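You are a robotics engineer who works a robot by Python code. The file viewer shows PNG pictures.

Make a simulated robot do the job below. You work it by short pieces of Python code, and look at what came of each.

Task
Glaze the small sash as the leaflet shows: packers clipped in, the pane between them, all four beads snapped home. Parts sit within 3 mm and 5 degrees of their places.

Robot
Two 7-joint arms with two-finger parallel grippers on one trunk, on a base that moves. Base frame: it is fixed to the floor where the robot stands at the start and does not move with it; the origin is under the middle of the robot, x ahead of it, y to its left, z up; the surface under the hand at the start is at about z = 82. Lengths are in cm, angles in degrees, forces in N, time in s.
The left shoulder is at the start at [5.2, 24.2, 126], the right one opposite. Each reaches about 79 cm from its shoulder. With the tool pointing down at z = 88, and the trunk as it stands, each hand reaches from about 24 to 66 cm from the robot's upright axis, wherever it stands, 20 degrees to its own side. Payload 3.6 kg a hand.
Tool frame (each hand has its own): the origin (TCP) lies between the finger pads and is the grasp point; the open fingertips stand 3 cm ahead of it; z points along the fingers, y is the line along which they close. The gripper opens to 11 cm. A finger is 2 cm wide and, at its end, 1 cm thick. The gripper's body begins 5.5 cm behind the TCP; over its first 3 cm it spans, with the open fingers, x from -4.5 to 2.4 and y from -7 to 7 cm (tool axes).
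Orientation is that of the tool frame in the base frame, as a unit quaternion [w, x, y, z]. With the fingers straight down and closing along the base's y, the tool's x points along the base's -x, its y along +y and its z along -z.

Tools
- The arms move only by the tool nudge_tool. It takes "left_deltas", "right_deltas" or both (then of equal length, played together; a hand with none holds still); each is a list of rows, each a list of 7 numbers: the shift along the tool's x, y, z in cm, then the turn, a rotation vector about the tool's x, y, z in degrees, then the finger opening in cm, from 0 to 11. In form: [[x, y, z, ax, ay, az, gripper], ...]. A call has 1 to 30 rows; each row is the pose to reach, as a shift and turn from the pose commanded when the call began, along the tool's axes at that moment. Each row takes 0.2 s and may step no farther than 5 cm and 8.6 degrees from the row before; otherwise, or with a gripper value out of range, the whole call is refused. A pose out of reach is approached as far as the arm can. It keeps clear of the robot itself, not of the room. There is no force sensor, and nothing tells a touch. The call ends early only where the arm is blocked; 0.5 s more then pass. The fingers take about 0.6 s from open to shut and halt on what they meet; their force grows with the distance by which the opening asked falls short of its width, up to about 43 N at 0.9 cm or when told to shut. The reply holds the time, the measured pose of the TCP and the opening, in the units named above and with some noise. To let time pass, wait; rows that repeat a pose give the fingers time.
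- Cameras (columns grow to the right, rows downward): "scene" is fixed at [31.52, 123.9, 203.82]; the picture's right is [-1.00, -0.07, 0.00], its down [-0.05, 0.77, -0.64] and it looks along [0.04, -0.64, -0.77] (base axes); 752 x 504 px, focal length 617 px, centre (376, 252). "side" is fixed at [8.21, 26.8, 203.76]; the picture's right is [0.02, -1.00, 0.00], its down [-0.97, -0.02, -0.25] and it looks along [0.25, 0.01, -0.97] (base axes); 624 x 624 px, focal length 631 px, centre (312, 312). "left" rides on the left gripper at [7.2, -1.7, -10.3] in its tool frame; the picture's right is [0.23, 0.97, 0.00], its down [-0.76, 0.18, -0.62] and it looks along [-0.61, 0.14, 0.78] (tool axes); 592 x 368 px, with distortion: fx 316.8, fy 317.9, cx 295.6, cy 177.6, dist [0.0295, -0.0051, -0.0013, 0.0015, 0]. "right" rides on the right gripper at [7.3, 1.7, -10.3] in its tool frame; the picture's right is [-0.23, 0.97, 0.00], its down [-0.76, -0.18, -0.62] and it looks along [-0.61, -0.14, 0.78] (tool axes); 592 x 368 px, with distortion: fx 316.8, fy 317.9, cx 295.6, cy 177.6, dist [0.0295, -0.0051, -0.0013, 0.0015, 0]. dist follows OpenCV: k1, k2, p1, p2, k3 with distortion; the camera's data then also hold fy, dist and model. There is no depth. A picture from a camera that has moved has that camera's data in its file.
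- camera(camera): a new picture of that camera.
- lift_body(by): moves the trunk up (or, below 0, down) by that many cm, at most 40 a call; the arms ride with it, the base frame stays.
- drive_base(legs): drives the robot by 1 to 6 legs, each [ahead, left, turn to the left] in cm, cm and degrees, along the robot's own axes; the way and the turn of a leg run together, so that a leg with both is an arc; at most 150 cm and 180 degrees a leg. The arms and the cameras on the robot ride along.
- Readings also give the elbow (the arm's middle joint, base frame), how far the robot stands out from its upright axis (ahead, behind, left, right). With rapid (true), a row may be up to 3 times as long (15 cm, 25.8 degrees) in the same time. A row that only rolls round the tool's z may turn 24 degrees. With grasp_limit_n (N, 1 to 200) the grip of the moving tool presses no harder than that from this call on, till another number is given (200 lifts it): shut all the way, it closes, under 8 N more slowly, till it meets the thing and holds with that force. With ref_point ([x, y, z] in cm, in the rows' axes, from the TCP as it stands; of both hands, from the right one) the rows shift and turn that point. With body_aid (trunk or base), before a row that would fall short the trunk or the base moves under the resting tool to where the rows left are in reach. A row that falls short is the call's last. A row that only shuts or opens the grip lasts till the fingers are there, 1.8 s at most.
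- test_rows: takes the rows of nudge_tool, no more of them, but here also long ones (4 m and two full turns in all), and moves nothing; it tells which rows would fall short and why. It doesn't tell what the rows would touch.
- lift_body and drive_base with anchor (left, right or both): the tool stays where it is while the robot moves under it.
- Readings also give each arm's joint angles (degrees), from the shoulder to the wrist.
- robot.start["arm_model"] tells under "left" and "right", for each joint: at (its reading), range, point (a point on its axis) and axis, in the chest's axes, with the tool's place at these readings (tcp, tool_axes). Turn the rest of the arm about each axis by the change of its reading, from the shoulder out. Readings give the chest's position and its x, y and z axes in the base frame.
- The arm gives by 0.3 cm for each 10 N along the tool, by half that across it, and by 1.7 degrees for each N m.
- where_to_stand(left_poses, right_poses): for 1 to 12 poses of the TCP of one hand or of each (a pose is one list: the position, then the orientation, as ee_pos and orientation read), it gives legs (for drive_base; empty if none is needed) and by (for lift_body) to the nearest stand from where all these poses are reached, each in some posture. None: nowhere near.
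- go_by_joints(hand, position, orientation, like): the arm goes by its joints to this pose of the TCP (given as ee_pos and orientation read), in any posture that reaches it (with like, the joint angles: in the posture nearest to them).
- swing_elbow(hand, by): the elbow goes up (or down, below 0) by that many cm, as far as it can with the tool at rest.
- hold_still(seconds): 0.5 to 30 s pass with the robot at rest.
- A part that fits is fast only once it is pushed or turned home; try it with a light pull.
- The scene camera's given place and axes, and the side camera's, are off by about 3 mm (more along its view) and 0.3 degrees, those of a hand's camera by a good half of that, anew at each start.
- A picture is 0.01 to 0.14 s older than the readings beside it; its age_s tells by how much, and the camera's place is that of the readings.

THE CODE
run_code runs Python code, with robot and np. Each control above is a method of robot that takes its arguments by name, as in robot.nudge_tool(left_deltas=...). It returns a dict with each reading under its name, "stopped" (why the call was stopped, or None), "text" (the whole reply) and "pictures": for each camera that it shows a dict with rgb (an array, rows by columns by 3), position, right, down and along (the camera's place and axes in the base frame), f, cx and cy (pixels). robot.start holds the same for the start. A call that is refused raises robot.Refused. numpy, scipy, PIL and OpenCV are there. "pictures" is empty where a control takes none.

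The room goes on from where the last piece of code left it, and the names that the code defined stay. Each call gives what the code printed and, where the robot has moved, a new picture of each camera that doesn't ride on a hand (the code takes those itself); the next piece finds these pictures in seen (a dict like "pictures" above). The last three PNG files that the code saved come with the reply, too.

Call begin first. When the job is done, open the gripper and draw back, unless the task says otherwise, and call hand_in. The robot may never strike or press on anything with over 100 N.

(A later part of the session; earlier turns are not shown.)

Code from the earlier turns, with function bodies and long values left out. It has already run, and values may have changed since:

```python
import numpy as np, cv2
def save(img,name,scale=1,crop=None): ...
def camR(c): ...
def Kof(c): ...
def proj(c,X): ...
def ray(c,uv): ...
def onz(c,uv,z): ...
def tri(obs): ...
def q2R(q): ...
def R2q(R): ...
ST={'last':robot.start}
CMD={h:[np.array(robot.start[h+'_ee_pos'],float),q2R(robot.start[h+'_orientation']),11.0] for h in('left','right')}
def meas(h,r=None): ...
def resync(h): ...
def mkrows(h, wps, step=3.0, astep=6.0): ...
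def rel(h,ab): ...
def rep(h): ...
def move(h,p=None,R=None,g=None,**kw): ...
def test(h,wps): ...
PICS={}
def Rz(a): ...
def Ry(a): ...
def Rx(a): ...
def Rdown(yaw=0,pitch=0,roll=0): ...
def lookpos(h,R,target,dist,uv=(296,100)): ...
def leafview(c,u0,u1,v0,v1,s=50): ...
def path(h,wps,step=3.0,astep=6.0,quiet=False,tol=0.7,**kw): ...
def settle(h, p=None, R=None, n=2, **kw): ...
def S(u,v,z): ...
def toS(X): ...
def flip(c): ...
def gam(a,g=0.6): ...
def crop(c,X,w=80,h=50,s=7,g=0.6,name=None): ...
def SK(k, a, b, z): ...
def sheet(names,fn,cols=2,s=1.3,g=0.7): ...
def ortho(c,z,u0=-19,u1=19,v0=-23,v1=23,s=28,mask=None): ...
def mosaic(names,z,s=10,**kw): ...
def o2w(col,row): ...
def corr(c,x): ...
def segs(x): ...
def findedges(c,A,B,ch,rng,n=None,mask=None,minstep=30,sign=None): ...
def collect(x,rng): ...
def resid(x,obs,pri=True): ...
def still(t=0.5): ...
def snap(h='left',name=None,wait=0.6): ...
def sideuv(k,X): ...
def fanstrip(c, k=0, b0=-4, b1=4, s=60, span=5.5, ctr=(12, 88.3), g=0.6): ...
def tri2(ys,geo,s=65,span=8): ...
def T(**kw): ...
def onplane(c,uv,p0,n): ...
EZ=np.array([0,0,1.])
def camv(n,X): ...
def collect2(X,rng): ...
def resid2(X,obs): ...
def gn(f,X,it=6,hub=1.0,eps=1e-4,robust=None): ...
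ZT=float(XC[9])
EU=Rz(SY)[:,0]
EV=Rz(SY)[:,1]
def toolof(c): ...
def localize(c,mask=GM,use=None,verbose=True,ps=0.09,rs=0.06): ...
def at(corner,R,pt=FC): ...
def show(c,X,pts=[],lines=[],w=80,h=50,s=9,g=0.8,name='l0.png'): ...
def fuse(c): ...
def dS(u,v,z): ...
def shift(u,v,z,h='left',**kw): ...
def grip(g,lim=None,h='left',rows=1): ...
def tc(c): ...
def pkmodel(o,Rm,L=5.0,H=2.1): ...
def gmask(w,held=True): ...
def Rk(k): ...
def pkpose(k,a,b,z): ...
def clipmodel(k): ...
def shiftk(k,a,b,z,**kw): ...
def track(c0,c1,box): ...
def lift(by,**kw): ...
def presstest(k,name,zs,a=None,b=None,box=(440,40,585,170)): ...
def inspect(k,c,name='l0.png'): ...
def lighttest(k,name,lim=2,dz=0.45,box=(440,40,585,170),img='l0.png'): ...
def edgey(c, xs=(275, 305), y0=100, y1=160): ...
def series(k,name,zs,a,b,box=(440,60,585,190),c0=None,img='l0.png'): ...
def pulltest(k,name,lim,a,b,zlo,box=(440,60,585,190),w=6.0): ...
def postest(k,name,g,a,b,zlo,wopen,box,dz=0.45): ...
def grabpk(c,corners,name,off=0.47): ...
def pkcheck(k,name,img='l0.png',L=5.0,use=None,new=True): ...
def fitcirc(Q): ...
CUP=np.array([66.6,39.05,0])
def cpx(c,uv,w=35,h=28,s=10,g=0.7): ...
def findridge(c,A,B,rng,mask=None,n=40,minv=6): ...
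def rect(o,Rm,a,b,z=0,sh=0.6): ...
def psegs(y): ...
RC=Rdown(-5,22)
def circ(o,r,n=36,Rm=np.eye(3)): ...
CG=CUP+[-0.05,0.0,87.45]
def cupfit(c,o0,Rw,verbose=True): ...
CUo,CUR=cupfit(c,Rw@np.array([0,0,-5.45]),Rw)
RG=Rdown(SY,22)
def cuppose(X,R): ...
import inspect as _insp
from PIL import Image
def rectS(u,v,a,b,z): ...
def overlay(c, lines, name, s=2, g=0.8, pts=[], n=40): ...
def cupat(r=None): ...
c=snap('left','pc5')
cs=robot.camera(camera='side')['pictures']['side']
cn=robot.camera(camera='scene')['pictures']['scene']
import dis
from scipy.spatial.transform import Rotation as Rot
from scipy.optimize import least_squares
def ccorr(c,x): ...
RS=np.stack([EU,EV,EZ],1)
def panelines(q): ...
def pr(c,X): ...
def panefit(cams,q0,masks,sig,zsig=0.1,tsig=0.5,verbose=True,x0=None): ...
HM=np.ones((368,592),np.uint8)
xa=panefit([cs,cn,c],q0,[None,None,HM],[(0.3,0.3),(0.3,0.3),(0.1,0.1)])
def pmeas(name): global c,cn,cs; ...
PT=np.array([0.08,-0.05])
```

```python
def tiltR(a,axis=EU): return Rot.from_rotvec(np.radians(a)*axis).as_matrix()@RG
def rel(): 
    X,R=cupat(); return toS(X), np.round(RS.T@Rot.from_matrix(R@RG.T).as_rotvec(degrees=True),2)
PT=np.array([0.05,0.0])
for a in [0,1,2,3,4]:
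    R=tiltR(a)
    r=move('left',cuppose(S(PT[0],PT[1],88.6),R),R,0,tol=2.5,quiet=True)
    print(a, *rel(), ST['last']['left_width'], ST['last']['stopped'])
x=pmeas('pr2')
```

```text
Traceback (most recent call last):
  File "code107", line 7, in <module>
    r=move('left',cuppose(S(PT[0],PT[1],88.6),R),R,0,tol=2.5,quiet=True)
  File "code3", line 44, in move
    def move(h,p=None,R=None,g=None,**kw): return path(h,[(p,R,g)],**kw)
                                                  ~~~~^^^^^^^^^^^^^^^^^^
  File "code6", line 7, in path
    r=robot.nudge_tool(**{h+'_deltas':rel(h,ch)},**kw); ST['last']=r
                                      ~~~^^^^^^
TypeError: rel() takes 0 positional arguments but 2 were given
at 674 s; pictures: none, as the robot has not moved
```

```python
tiltread=rel
dis.dis(path)
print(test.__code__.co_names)
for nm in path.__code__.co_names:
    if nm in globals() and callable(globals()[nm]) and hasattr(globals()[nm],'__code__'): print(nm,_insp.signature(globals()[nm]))
```

```text
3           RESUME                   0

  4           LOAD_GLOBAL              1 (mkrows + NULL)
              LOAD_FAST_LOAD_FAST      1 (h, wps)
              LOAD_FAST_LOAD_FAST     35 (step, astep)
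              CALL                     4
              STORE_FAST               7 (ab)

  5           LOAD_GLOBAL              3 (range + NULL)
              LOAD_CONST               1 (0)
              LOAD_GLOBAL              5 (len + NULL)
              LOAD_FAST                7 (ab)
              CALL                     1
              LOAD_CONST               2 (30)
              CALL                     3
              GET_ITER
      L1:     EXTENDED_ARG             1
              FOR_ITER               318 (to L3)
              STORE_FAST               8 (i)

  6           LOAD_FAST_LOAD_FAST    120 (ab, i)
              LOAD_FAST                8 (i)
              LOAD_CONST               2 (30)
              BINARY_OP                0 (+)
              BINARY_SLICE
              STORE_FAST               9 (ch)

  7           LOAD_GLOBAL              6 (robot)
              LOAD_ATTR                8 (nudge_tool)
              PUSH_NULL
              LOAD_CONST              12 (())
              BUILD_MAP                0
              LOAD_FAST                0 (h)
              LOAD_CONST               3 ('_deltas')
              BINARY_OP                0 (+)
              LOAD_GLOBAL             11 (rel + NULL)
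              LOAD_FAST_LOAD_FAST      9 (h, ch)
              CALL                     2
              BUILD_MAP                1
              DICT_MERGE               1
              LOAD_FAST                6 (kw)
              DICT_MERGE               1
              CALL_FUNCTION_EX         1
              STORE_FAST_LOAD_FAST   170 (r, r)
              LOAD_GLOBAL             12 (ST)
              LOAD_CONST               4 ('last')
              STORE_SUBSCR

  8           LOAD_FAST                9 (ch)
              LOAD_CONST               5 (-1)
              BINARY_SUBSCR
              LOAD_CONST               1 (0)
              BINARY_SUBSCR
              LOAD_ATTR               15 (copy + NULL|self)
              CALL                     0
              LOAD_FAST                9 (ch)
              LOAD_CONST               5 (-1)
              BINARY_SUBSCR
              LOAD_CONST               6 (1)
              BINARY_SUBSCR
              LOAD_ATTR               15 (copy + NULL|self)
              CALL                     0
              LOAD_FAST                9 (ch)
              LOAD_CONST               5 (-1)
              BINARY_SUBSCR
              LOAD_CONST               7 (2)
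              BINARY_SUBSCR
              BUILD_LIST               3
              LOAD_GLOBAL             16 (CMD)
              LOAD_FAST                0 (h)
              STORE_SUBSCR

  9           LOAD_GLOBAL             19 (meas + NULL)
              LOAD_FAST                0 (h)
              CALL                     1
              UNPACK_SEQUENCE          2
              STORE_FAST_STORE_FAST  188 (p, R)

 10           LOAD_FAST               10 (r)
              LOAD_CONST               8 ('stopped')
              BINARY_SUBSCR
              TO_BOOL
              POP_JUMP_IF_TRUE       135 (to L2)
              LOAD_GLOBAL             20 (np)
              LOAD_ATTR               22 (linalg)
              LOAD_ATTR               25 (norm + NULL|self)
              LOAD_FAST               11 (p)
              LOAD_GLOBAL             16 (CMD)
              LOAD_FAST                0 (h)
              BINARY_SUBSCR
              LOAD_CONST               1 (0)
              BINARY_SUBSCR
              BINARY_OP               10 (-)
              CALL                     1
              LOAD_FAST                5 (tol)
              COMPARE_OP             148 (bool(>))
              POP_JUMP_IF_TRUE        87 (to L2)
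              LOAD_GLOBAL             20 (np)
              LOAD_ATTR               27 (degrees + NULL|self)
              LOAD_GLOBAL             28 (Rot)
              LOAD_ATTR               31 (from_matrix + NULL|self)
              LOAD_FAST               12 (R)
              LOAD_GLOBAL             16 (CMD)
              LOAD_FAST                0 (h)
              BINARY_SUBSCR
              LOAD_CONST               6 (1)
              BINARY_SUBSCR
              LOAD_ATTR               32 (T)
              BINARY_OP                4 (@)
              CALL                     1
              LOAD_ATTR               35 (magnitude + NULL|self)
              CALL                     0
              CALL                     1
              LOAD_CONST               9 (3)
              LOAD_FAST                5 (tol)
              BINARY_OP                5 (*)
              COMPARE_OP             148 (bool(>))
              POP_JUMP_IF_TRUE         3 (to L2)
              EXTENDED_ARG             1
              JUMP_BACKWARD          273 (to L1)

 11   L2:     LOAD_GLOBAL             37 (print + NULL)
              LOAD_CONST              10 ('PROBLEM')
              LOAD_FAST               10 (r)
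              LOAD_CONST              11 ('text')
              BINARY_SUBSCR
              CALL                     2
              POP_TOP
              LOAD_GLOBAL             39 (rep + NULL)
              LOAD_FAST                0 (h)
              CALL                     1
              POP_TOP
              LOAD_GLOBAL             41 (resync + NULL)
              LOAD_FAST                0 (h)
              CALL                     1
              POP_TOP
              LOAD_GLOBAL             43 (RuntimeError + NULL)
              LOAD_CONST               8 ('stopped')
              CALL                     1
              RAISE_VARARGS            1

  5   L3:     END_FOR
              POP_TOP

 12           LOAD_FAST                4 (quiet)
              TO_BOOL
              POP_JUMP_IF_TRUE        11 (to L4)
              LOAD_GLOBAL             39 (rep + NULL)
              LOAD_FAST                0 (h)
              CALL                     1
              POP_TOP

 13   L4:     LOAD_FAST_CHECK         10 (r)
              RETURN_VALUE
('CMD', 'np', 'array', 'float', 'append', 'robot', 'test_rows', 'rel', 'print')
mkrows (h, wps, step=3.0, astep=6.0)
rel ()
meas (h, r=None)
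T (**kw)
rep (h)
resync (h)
at 674 s; pictures: none, as the robot has not moved
```

```python
def rel(h,ab):
    p0,R0=CMD[h][0],CMD[h][1]
    rows=[]
    for p,R,g in ab:
        d=R0.T@(np.array(p)-p0); w=Rot.from_matrix(R0.T@R).as_rotvec(degrees=True)
        rows.append([float(x) for x in d]+[float(x) for x in w]+[float(g)])
    return rows
R=tiltR(2)
ab=mkrows('left',[(cuppose(S(PT[0],PT[1],88.6),R),R,0)])
print(ab); print(rel('left',ab))
print(CMD['left'], meas('left'))
test('left',[(cuppose(S(PT[0],PT[1],88.6),tiltR(8)),tiltR(8),0)])
```

```text
[(array([38.64, 22.45, 94.1 ]), array([[-0.91, -0.22,  0.36],
       [-0.19,  0.98,  0.11],
       [-0.37,  0.03, -0.93]]), 0)]
[[0.12275950074753386, -0.14202238254509517, 0.22375641155556578, -1.8543677091335753, 1.359155561771801e-16, 0.7492131868318245, 0.0]]
[array([38.63, 22.6 , 94.35]), array([[-0.91, -0.22,  0.37],
       [-0.2 ,  0.98,  0.08],
       [-0.37,  0.  , -0.93]]), 0] (array([38.7 , 22.58, 94.4 ]), array([[-0.91, -0.21,  0.36],
       [-0.2 ,  0.98,  0.08],
       [-0.37,  0.  , -0.93]]))
every row is in reach
at 674 s; pictures: scene, side
```

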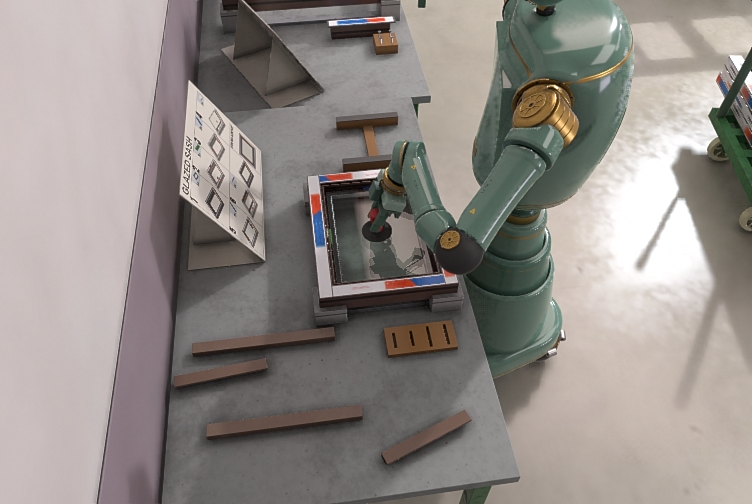

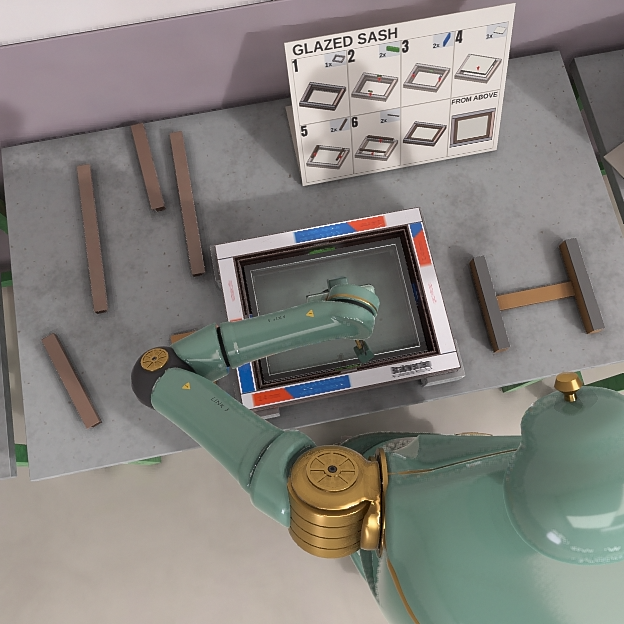

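```python
for a in [0,1,2,3,4]:
    R=tiltR(a)
    r=move('left',cuppose(S(PT[0],PT[1],88.6),R),R,0,tol=2.5,quiet=True)
    print(a, *tiltread(), ST['last']['left_width'], ST['last']['stopped'])
x=pmeas('pr2')
```

```text
0 [ 0.13 -0.07 88.9 ] [0.03 0.08 0.05] 3.44 None
1 [ 0.18 -0.14 88.88] [ 0.71 -0.11  0.06] 3.44 None
2 [-0.03 -0.12 88.93] [ 1.39 -0.3   0.08] 3.44 None
3 [ 0.   -0.09 89.05] [ 2.26 -0.17 -0.1 ] 3.44 None
4 [ 0.06 -0.22 89.06] [ 3.07 -0.03  0.06] 3.44 None
cup [ 0.03 -0.23 89.07] cmd [ 0.05 -0.   88.6 ]
pane u,v,z,tilts,yaw [ 0.05 -0.09 88.49 -0.07  0.06 -0.09]
 cam 0 [-0.08 -0.12  0.26 -0.25 -0.08 -0.06] 0:50/-0.07 1:46/-0.30 2:31/-0.09 3:50/-0.06 sash pts 562
 cam 1 [-0.12  0.25  0.01  0.09  0.18  0.43] 0:50/-0.12 1:9/0.33 2:17/0.49 3:16/0.58 sash pts 402
 cam 2 [ 0.02 -0.07  0.01 -0.03 -0.01 -0.03] 0:16/-0.02 2:28/0.08 3:18/0.07 sash pts 69
at 677 s; pictures: scene, side, c0.png
```

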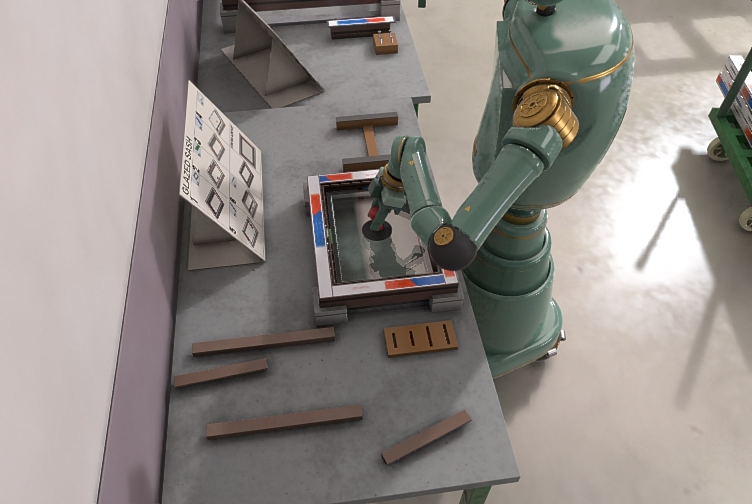

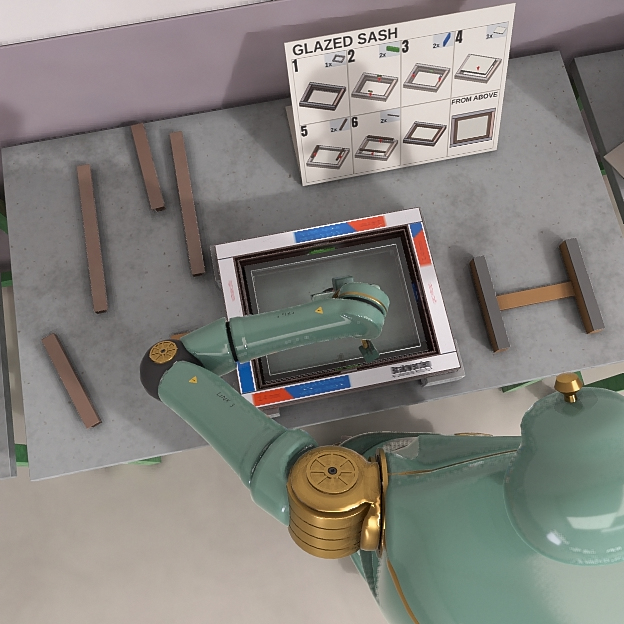

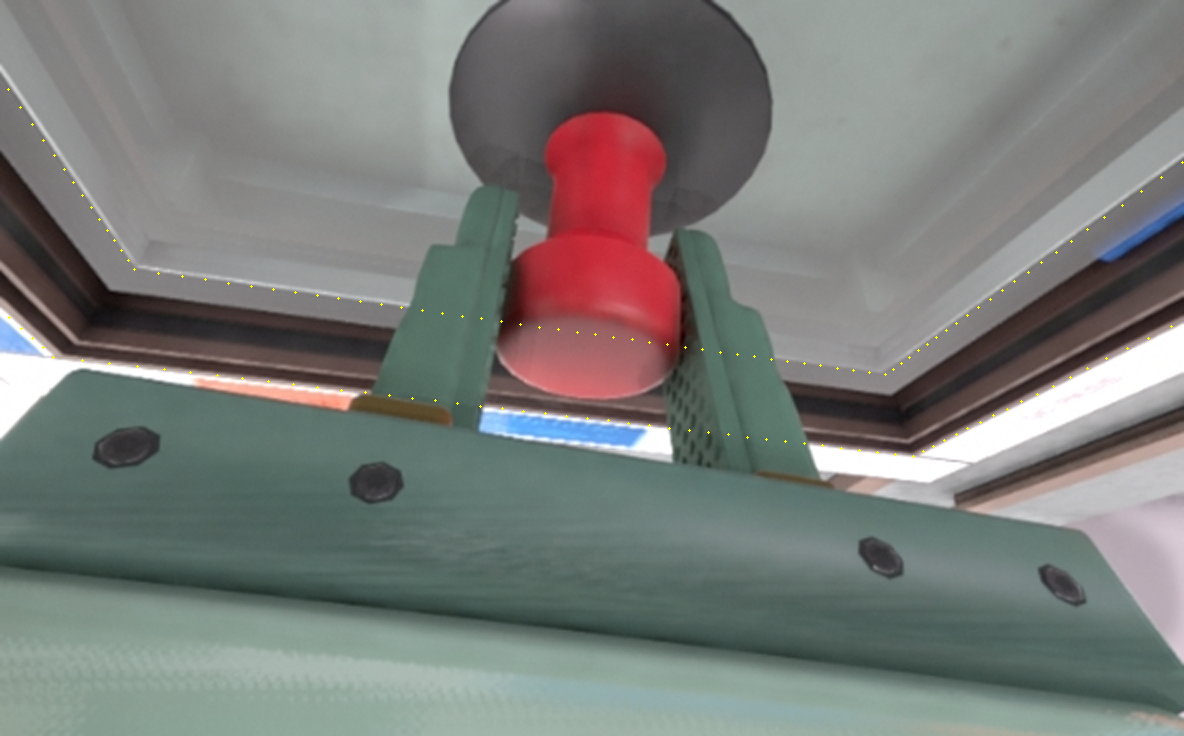

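```python
for a in [6,8,10,12]:
    R=tiltR(a)
    r=move('left',cuppose(S(PT[0],PT[1]-3.8*(1-np.cos(np.radians(a))),88.9-0.3+3.8*np.sin(np.radians(a))),R),R,0,tol=2.5,quiet=True)
    print(a, *tiltread(), ST['last']['left_width'], ST['last']['stopped'])
r=move('left',cuppose(S(PT[0],PT[1],88.9+0.4+3.8*np.sin(np.radians(a))),R),R,0,tol=2.5,quiet=True)
print(a, *tiltread(), ST['last']['left_width'], ST['last']['stopped'])
def pmeas2(name,z0=88.5,hm=HM):
    global c,cs,cn
    c=snap('left',name,wait=0.5)
    cs=robot.camera(camera='side')['pictures']['side']
    cn=robot.camera(camera='scene')['pictures']['scene']
    q0=np.array([0,0,z0,0,0,0.])
    x=panefit([cs,cn,c],q0,[None,None,hm],[(0.3,0.3),(0.3,0.3),(0.1,0.1)],zsig=1,tsig=3,x0=[xa[6:12],xa[12:18],np.zeros(6)])
    overlay(c,rectS(0,0,10.21,14.23,q0[2])+rectS(0,0,13,17,ZT),'c0.png')
    return x
x=pmeas2('pr3')
```

```text
6 [ 0.08 -0.05 89.25] [ 4.99  0.1  -0.04] 3.44 None
8 [ 0.09 -0.05 89.29] [7.08 0.19 0.15] 3.44 None
10 [-0.05 -0.1  89.38] [ 9.05 -0.05  0.2 ] 3.44 None
12 [-0.04 -0.04 89.72] [10.98 -0.05  0.  ] 3.44 None
12 [-0.07 -0.   90.13] [11.57  0.34  0.23] 3.44 None
pane u,v,z,tilts,yaw [-0.09 -0.13 89.25  3.11 -0.02  0.18]
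 cam 0 [-0.08 -0.07  0.27 -0.19 -0.07 -0.07] 0:50/-0.24 1:46/-0.24 2:32/-0.20 3:43/-0.01 sash pts 517
 cam 1 [-0.06  0.55  0.22  0.11  0.18  0.34] 0:50/-0.11 1:4/-0.49 2:30/0.28 3:7/0.92 sash pts 435
 cam 2 [ 0.11  0.11 -0.06 -0.02 -0.01  0.01] 0:21/0.20 2:32/-0.01 3:14/-0.09 sash pts 83
at 680 s; pictures: scene, side, c0.png
```

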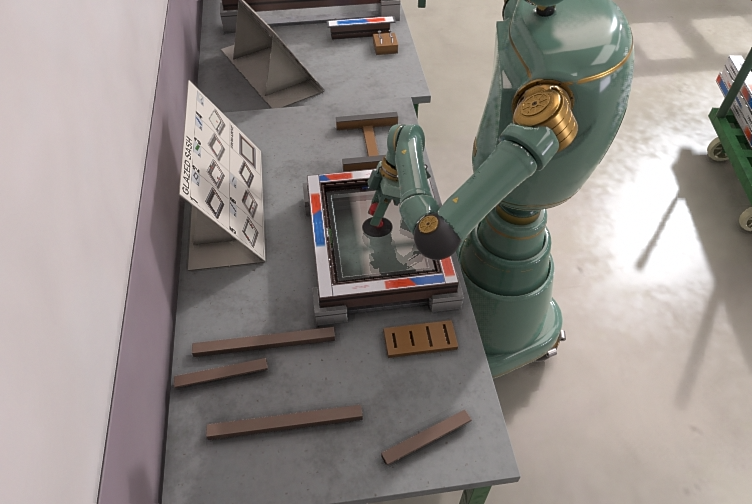

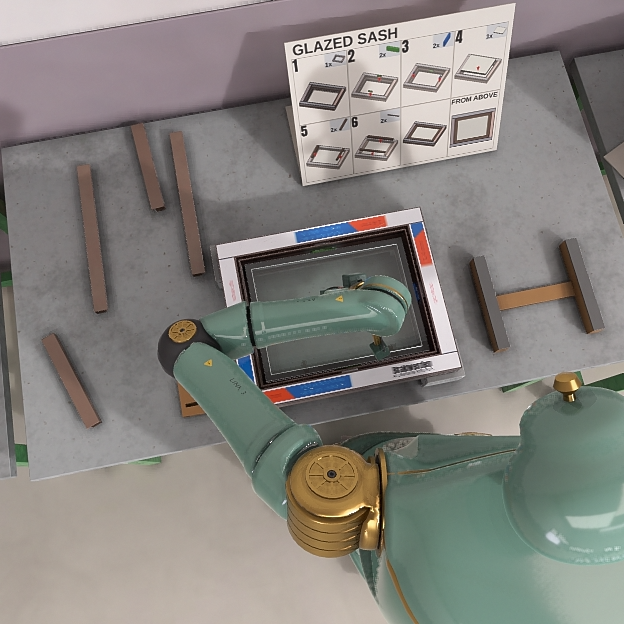

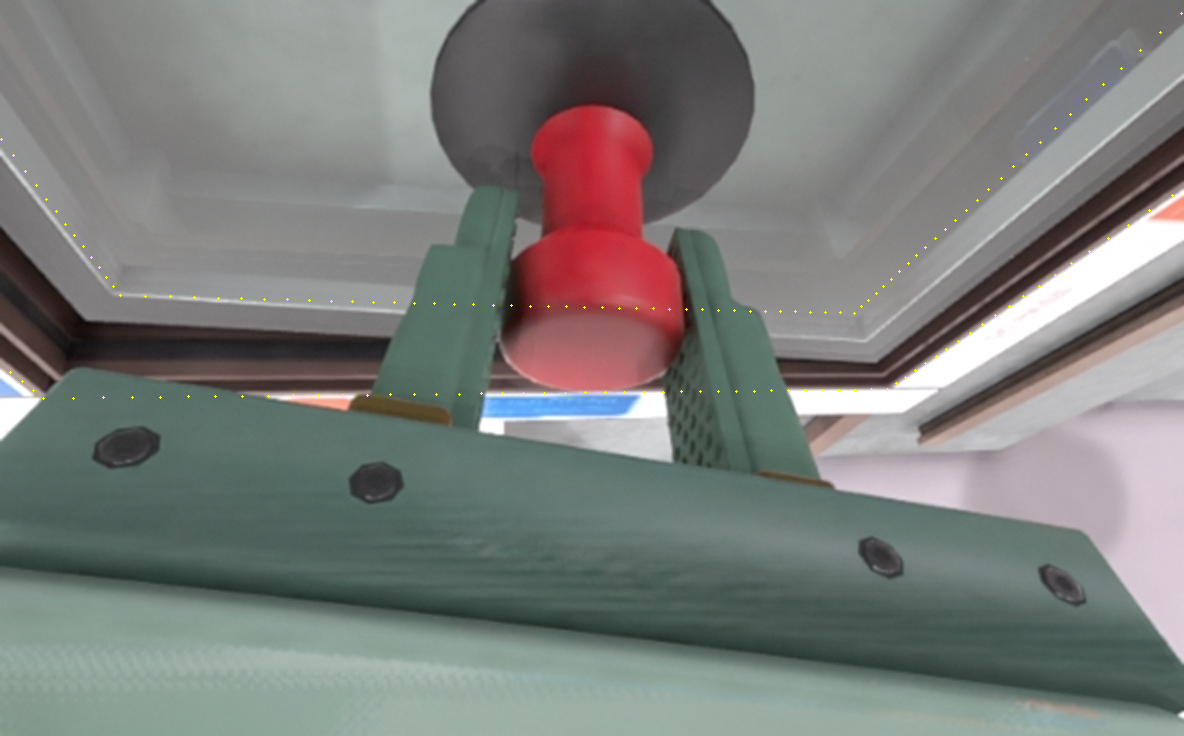

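```python
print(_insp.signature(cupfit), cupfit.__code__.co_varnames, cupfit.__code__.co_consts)
for z in [89.85,89.6,89.35,89.1]:
    r=move('left',cuppose(S(PT[0],0.05,z),R),R,0,tol=2.5,quiet=True)
    print(z, *tiltread(), ST['last']['left_width'], ST['last']['stopped'])
x=pmeas2('pr4')
```

```text
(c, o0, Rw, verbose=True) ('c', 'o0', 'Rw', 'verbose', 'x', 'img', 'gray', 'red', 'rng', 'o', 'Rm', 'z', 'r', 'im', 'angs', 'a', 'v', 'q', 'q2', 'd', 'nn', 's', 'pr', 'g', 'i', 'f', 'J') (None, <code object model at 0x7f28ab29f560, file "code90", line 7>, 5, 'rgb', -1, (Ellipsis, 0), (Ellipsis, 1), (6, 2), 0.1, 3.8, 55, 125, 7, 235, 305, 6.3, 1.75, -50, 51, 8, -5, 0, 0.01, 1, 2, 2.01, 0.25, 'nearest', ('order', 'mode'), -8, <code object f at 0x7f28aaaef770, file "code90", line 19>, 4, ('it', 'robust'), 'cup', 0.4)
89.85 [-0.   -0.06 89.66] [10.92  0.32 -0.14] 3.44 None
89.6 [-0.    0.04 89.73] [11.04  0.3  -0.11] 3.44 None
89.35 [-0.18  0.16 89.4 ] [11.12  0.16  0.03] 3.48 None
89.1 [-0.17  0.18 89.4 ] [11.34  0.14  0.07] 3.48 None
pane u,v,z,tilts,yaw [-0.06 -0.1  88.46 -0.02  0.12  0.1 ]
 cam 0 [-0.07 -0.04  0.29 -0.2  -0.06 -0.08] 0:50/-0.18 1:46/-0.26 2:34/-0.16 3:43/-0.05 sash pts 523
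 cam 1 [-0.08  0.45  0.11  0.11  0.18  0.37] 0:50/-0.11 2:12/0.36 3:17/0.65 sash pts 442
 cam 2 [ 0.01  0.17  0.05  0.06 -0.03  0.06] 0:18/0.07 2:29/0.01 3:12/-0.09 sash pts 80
at 683 s; pictures: scene, side, c0.png
```

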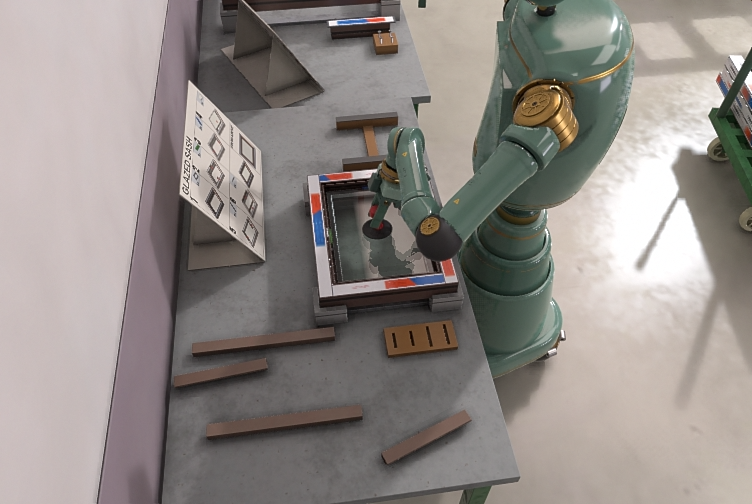

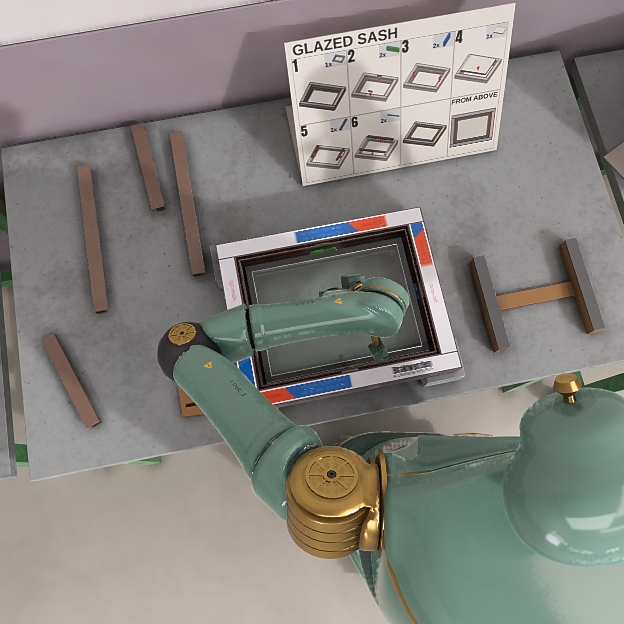

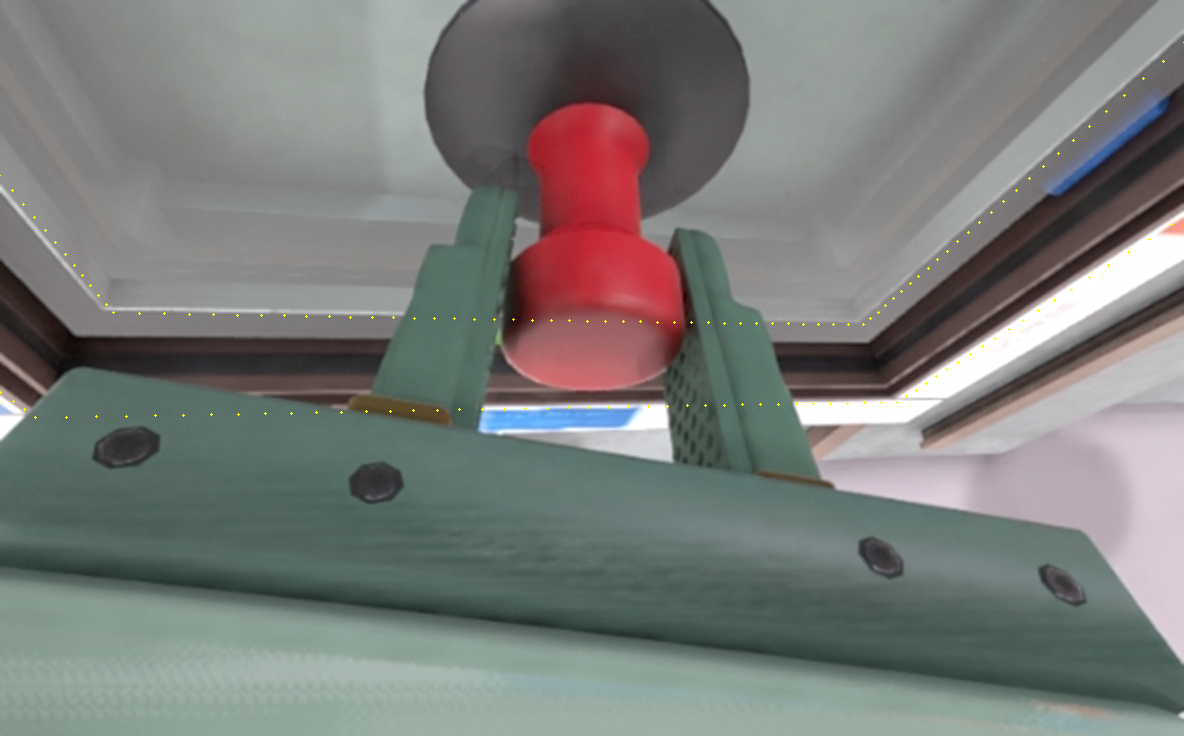

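```python
def cuppts(c):
    # outline points of the base (dark vs light) and of the red parts
    img=c['rgb'].astype(float)
    return img
def cupfit2(c,q0,name=None):
    # q: u,v,z of cup bottom, tilt about u, tilt about v
    from scipy.ndimage import map_coordinates, gaussian_filter1d
    img=c['rgb'].astype(float); gray=img.mean(-1); red=img[...,0]-img[...,1]
    def model(q):
        return S(q[0],q[1],q[2]), RS@Rot.from_rotvec(np.radians([q[3],q[4],0])).as_matrix()
    rings=[(0.1,3.8,gray,np.r_[np.arange(45,130,5),np.arange(230,316,5)]),(6.3,1.68,red,np.arange(-50,51,6))]
    q=np.array(q0,float)
    for rng in [10,4,2]:
        o,Rm=model(q); obs=[]
        for z,r,im,angs in rings:
            for a in angs:
                v=np.array([r*np.cos(np.radians(a)),r*np.sin(np.radians(a)),z]); v2=np.array([r*np.cos(np.radians(a+1)),r*np.sin(np.radians(a+1)),z])
                p=pr(c,o+Rm@v)[0]; p2=pr(c,o+Rm@v2)[0]; d=(p2-p)/np.linalg.norm(p2-p); nn=np.array([d[1],-d[0]])
                if p[1]<rng+2: continue
                s=np.arange(-rng,rng+.01,.25); P=p+np.outer(s,nn)
                g=np.abs(gaussian_filter1d(map_coordinates(im,[P[:,1],P[:,0]],order=1,mode='nearest'),3,order=1))
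                obs.append((v,P[np.argmax(g)],nn))
        def f(q):
            o,Rm=model(q)
            return np.array([(pr(c,o+Rm@v)[0]-p)@nn for v,p,nn in obs])
        q=least_squares(f,q,loss='cauchy',f_scale=0.5).x
    return q, np.median(np.abs(f(q)))
for nm,q0 in [('pc9',[0,0,88.9,0,0]),('pr0',[0,0,88.9,0,0]),('pr1',[0,0,89.3,0,0]),('pr2',[0,-0.2,89.0,3,0]),('pr3',[0,-0.5,89.9,6,0]),('pr4',[0,-0.5,89.2,3,0])]:
    print(nm,*cupfit2(PICS[nm],q0))
```

```text
pc9 [ 0.02  0.04 88.88 -0.    0.21] 0.14497613027907177
pr0 [ 0.15 -0.12 88.92  0.02  0.33] 0.17627531552151976
pr1 [ 0.07 -0.1  89.36  0.02  0.54] 0.18635165843364476
pr2 [ 0.12 -0.12 89.13  3.1   0.05] 0.11716787231144107
pr3 [-0.23 -0.36 90.01  6.36  0.28] 0.24257271879962522
pr4 [-0.07 -0.44 89.2   5.12  0.49] 0.19963927903514736
at 683 s; pictures: none, as the robot has not moved
```

```python
def quickpane(c,z0=88.5,q0=None):
    q=np.array([0,0,z0,0,0,0.]) if q0 is None else np.array(q0,float)
    return panefit([c],q,[HM],[(0.05,0.05)],zsig=1,tsig=3,verbose=False)[:6]
qc=np.array([-0.07,-0.44,89.2,5.12,0.49]); a=12
for i in range(4):
    a+=1.5; R=tiltR(a)
    p=CMD['left'][0]-0.22*EV+np.array([0,0,0.07])
    r=move('left',p,R,0,tol=2.5,quiet=True)
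    c=snap('left','pq%d'%i,wait=0.5)
    pm,Rm_=meas('left')
    qc,res=cupfit2(c,qc+np.array([0,0,0.07,1,0])); qp=quickpane(c)
    print(a,'err',np.round(RS.T@(pm-p),2),tiltread()[1],ST['last']['left_width'],'cup',qc,round(res,2),'pane',qp)
    if abs(qp[3])>1: break
overlay(c,rectS(0,0,10.21,14.23,88.5)+rectS(0,0,13,17,ZT),'c0.png')
```

```text
13.5 err [-0.08  0.35  0.41] [13.08 -0.21  0.09] 3.51 cup [-0.11 -0.44 89.2   6.17  0.61] 0.21 pane [-0.16 -0.17 88.5  -0.15  0.26  0.19]
15.0 err [-0.03  0.24  0.37] [14.32 -0.01 -0.14] 3.48 cup [-0.11 -0.32 89.42  7.74  0.84] 0.07 pane [-0.15 -0.12 88.49 -0.1   0.26  0.09]
16.5 err [ 0.08 -0.19  0.33] [16.06 -0.01  0.11] 3.48 cup [ 0.18 -0.87 89.46  8.12  1.49] 0.24 pane [-0.11 -0.17 88.5  -0.13  0.26  0.2 ]
18.0 err [ 0.01 -0.17  0.4 ] [17.57 -0.33  0.08] 3.48 cup [ 0.04 -1.02 89.69 10.73  0.61] 0.19 pane [-0.12 -0.22 88.53 -0.14  0.3   0.24]
at 688 s; pictures: scene, side, c0.png
```

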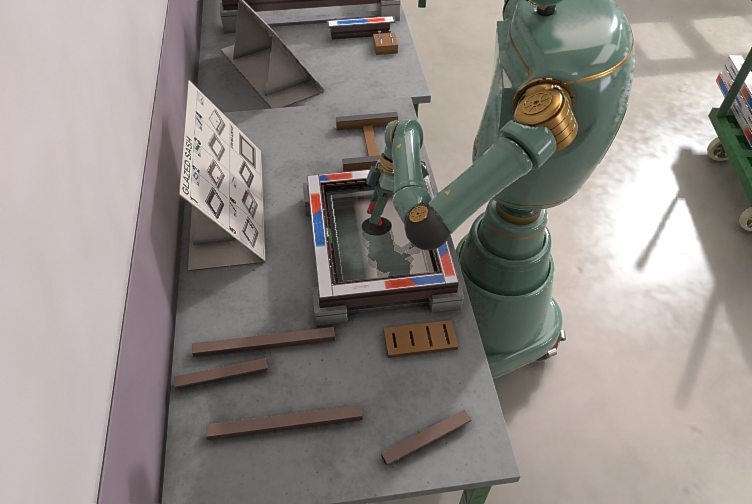

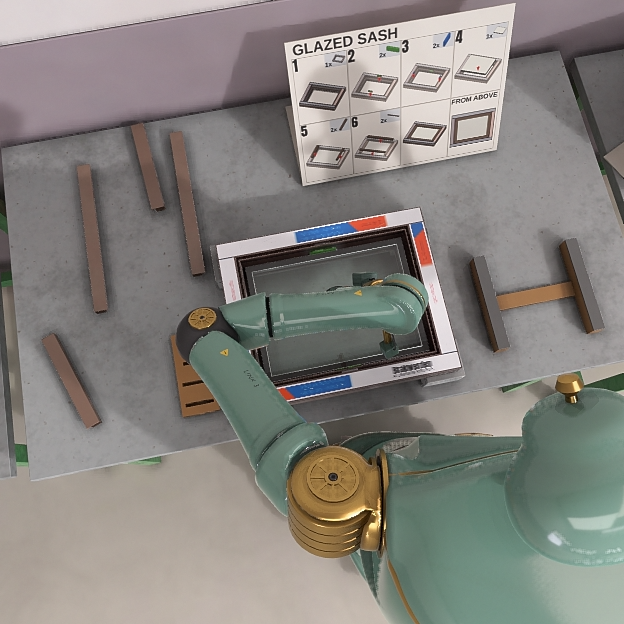

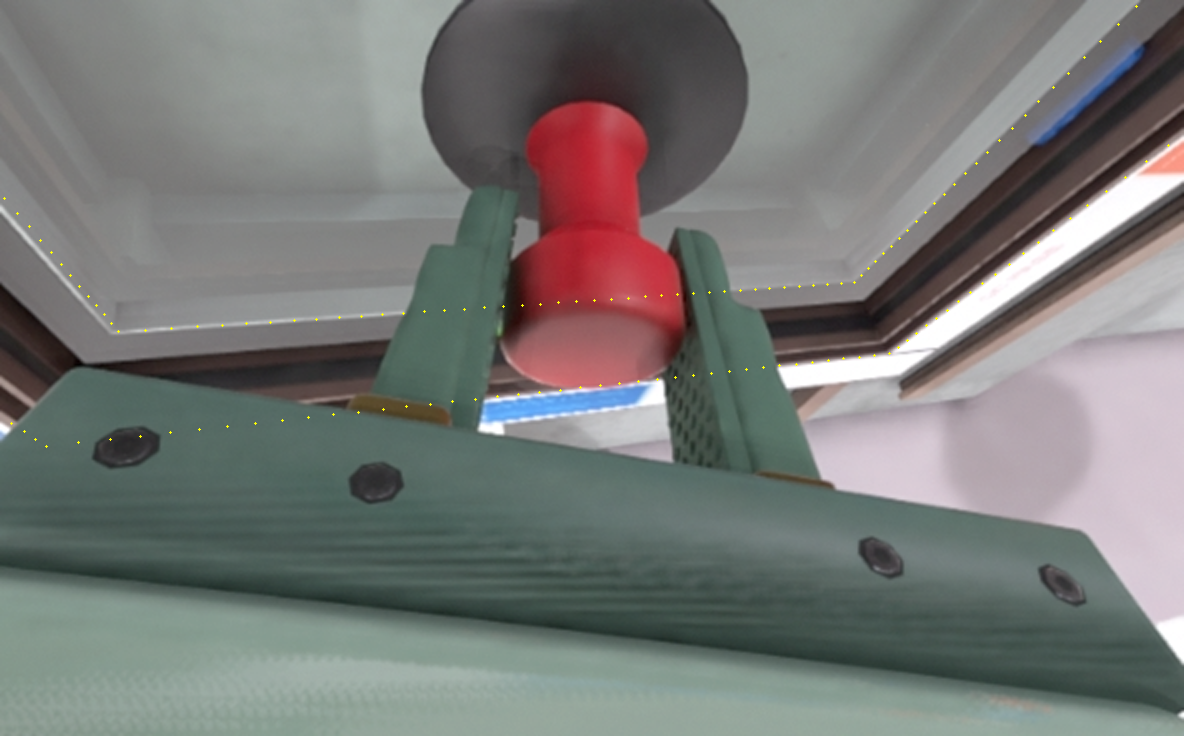

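```python
p=CMD['left'][0]+np.array([0,0,0.85])
r=move('left',p,R,0,tol=2.5,quiet=True)
x=pmeas2('pq5')
print(cupfit2(c,qc+np.array([0,0,0.5,0,0])))
```

```text
pane u,v,z,tilts,yaw [-0.09 -0.12 88.42  0.03  0.08  0.28]
 cam 0 [-0.1  -0.09  0.24 -0.18 -0.08 -0.06] 0:50/-0.19 1:46/-0.23 2:26/-0.16 3:26/-0.09 sash pts 486
 cam 1 [-0.07  0.53  0.15  0.09  0.18  0.36] 0:50/-0.09 1:6/0.16 2:16/0.57 3:26/0.34 sash pts 437
 cam 2 [ 0.06  0.07 -0.05 -0.02 -0.01 -0.  ] 0:21/0.04 2:18/-0.04 3:12/-0.04 sash pts 88
(array([-0.06, -0.79, 90.28, 11.25,  0.73]), np.float64(0.15181797007069825))
at 689 s; pictures: scene, side, c0.png
```

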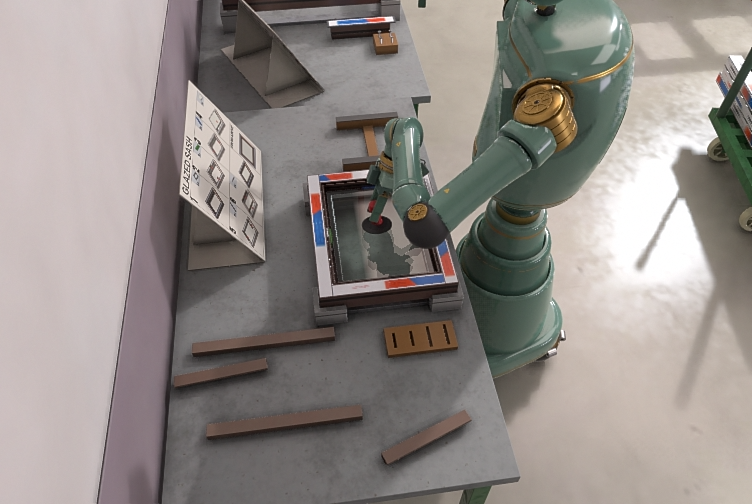

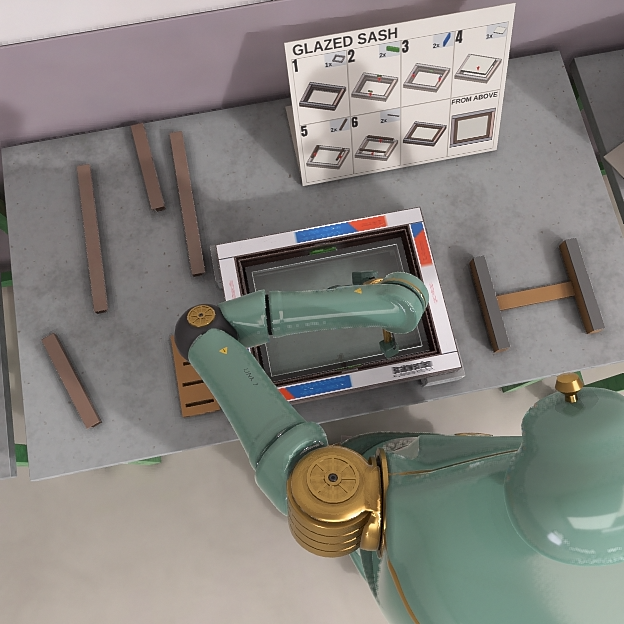

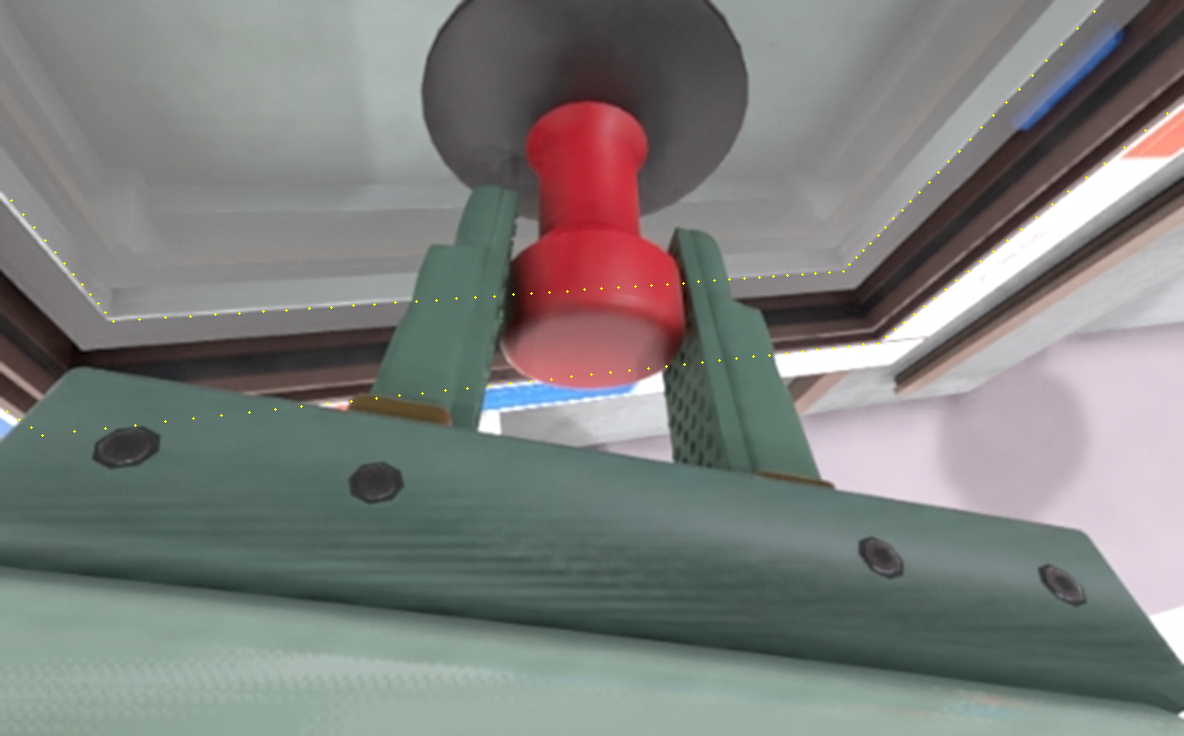

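```python
qc,_=cupfit2(c,[-0.06,-0.79,90.28,11.25,0.73])
pt,Rt=toolof(c)[:2]
Rw=RS@Rot.from_rotvec(np.radians([qc[3],qc[4],0])).as_matrix()
CUo2=Rt.T@(S(*qc[:3])-pt); up2=Rt.T@Rw[:,2]
print(CUo2,up2,CUo,CUR[:,2])
r=move('left',CMD['left'][0]+np.array([0,0,7.]),R,0,step=1.5)
# orientation that makes the cup upright, near RC
def upright(R0):
    a=R0@up2; w=np.cross(a,EZ); w=w/np.linalg.norm(w)*np.arcsin(np.linalg.norm(w))
    return Rot.from_rotvec(w).as_matrix()@R0
RC2=upright(RC); print(RC2@up2, Rot.from_matrix(RC2@RC.T).as_rotvec(degrees=True))
CUPb=np.array([CUP[0],CUP[1],82.0])+np.array([-0.3,0.5,0])
G2=CUPb-RC2@CUo2; print(G2,CG)
wps=[(S(10,5,103),RC2,0),(G2+np.array([-5,0,9]),RC2,0),(G2+np.array([0,0,1.5]),RC2,0),(G2+np.array([0,0,-0.2]),RC2,0)]
test('left',wps)
```

```text
[ 2.09 -0.62  5.2 ] [-0.38  0.12 -0.92] [1.94 0.   5.15] [-0.36  0.   -0.93]
left pos [ 38.96  20.71 102.83] err [-0.06 -0.    0.22] rot err [-0.15 -0.07  0.12] w 3.48 j [86.4, 41.1, -94.7, 130.5, 111.8, -137.6, 149.0] stop None
[0. 0. 1.] [ 6.8  -1.33  0.  ]
[66.21 39.5  87.64] [66.55 39.05 87.45]
every row is in reach
at 690 s; pictures: scene, side
```

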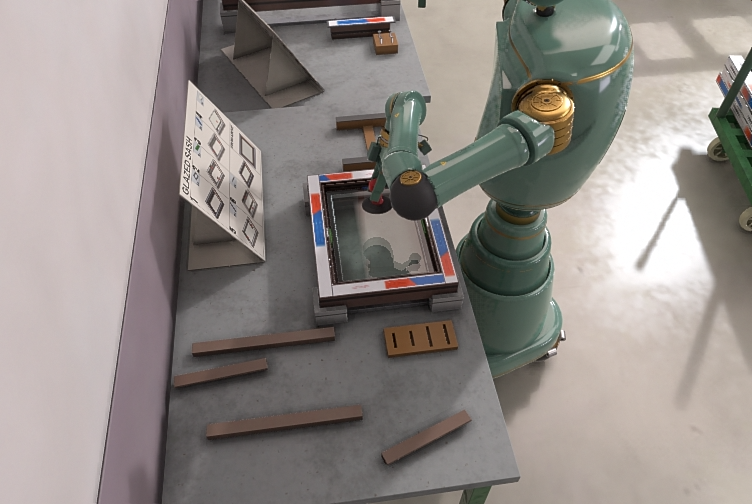

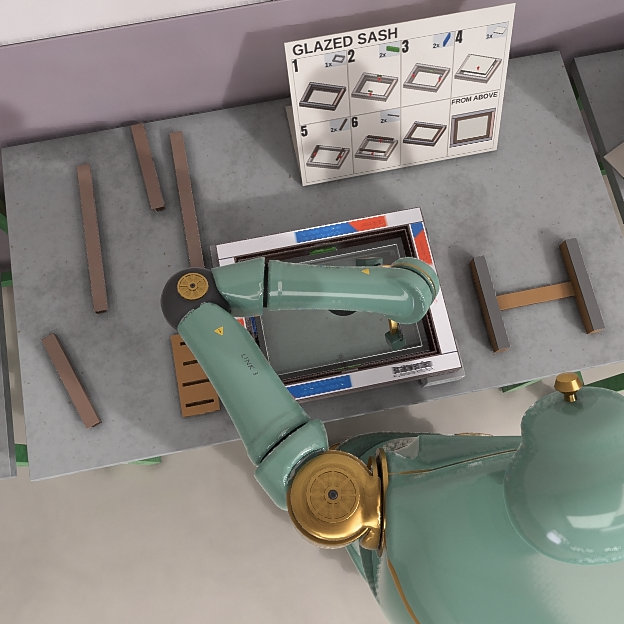

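```python
wps=[(S(10,5,103),RC2,0),(G2+np.array([-5,0,12]),RC2,0),(G2+np.array([-1.5,0,6]),RC2,0),(G2+np.array([0,0,1.5]),RC2,0)]
r=path('left',wps,step=2.0,astep=4)
c=snap('left','cb0')
Image.fromarray(c['rgb']).save('c0.png')
```

```text
left pos [66.33 39.55 89.26] err [0.12 0.05 0.12] rot err [-0.2   0.01  0.21] w 3.48 j [66.8, 29.5, -62.5, 36.6, 75.8, -64.6, 18.2] stop None
at 696 s; pictures: scene, side, c0.png
```

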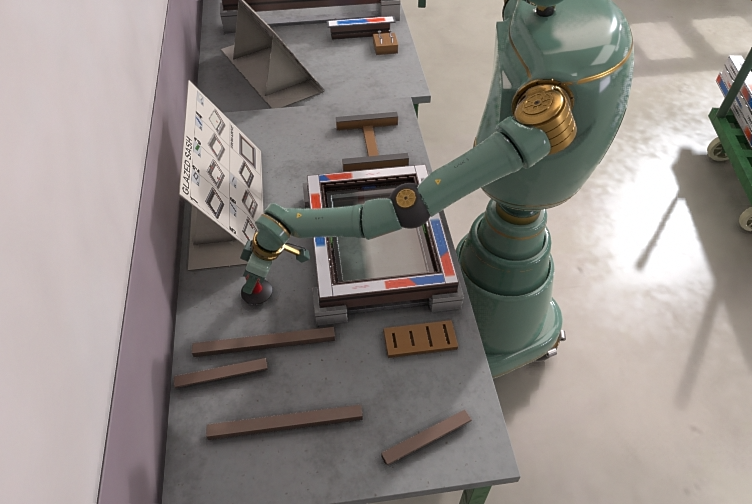

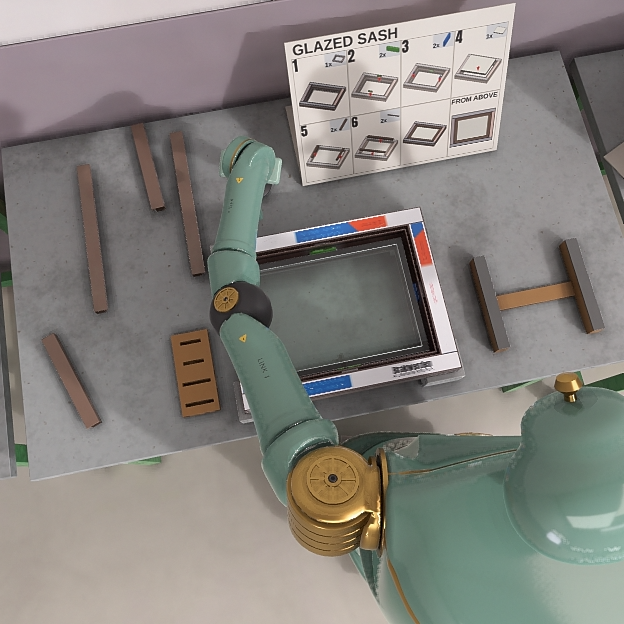

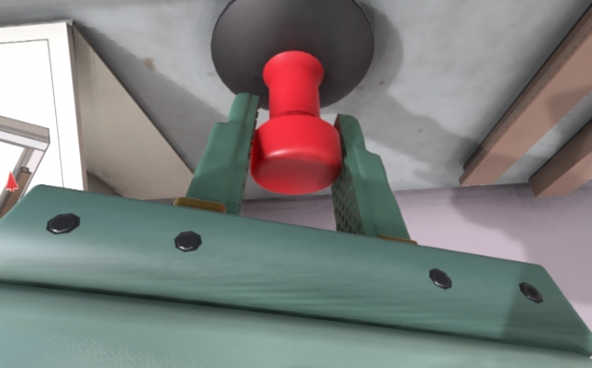

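```python
for dz in [0.6,0.2,0.0,-0.15]:
    r=move('left',G2+np.array([0,0,dz]),RC2,0,quiet=True,step=0.5)
    e=meas('left')[0]-CMD['left'][0]; print(dz,e)
    if e[2]>0.2 and dz<=0: break
grip(6.0)
c=snap('left','cb1')
p=CMD['left'][0]
r=path('left',[(p-RC2[:,2]*6,RC2,6.0),(p-RC2[:,2]*12+np.array([-2,0,0]),RC2,6.0)],step=1.5)
c=snap('left','cb2')
sheet(['cb1','cb2'],'c0.png',cols=2,s=1.2)
```

```text
0.6 [0.05 0.1  0.07]
0.2 [-0.14  0.08 -0.06]
0.0 [-0.04  0.08  0.03]
-0.15 [-0.01  0.08  0.17]
width 5.97 None
left pos [59.22 38.42 98.63] err [-0.26 -0.16  0.15] rot err [-0.2   0.01  0.21] w 5.97 j [65.8, 51.5, -63.5, 81.4, 81.8, -84.6, 46.6] stop None
at 703 s; pictures: scene, side, c0.png
```

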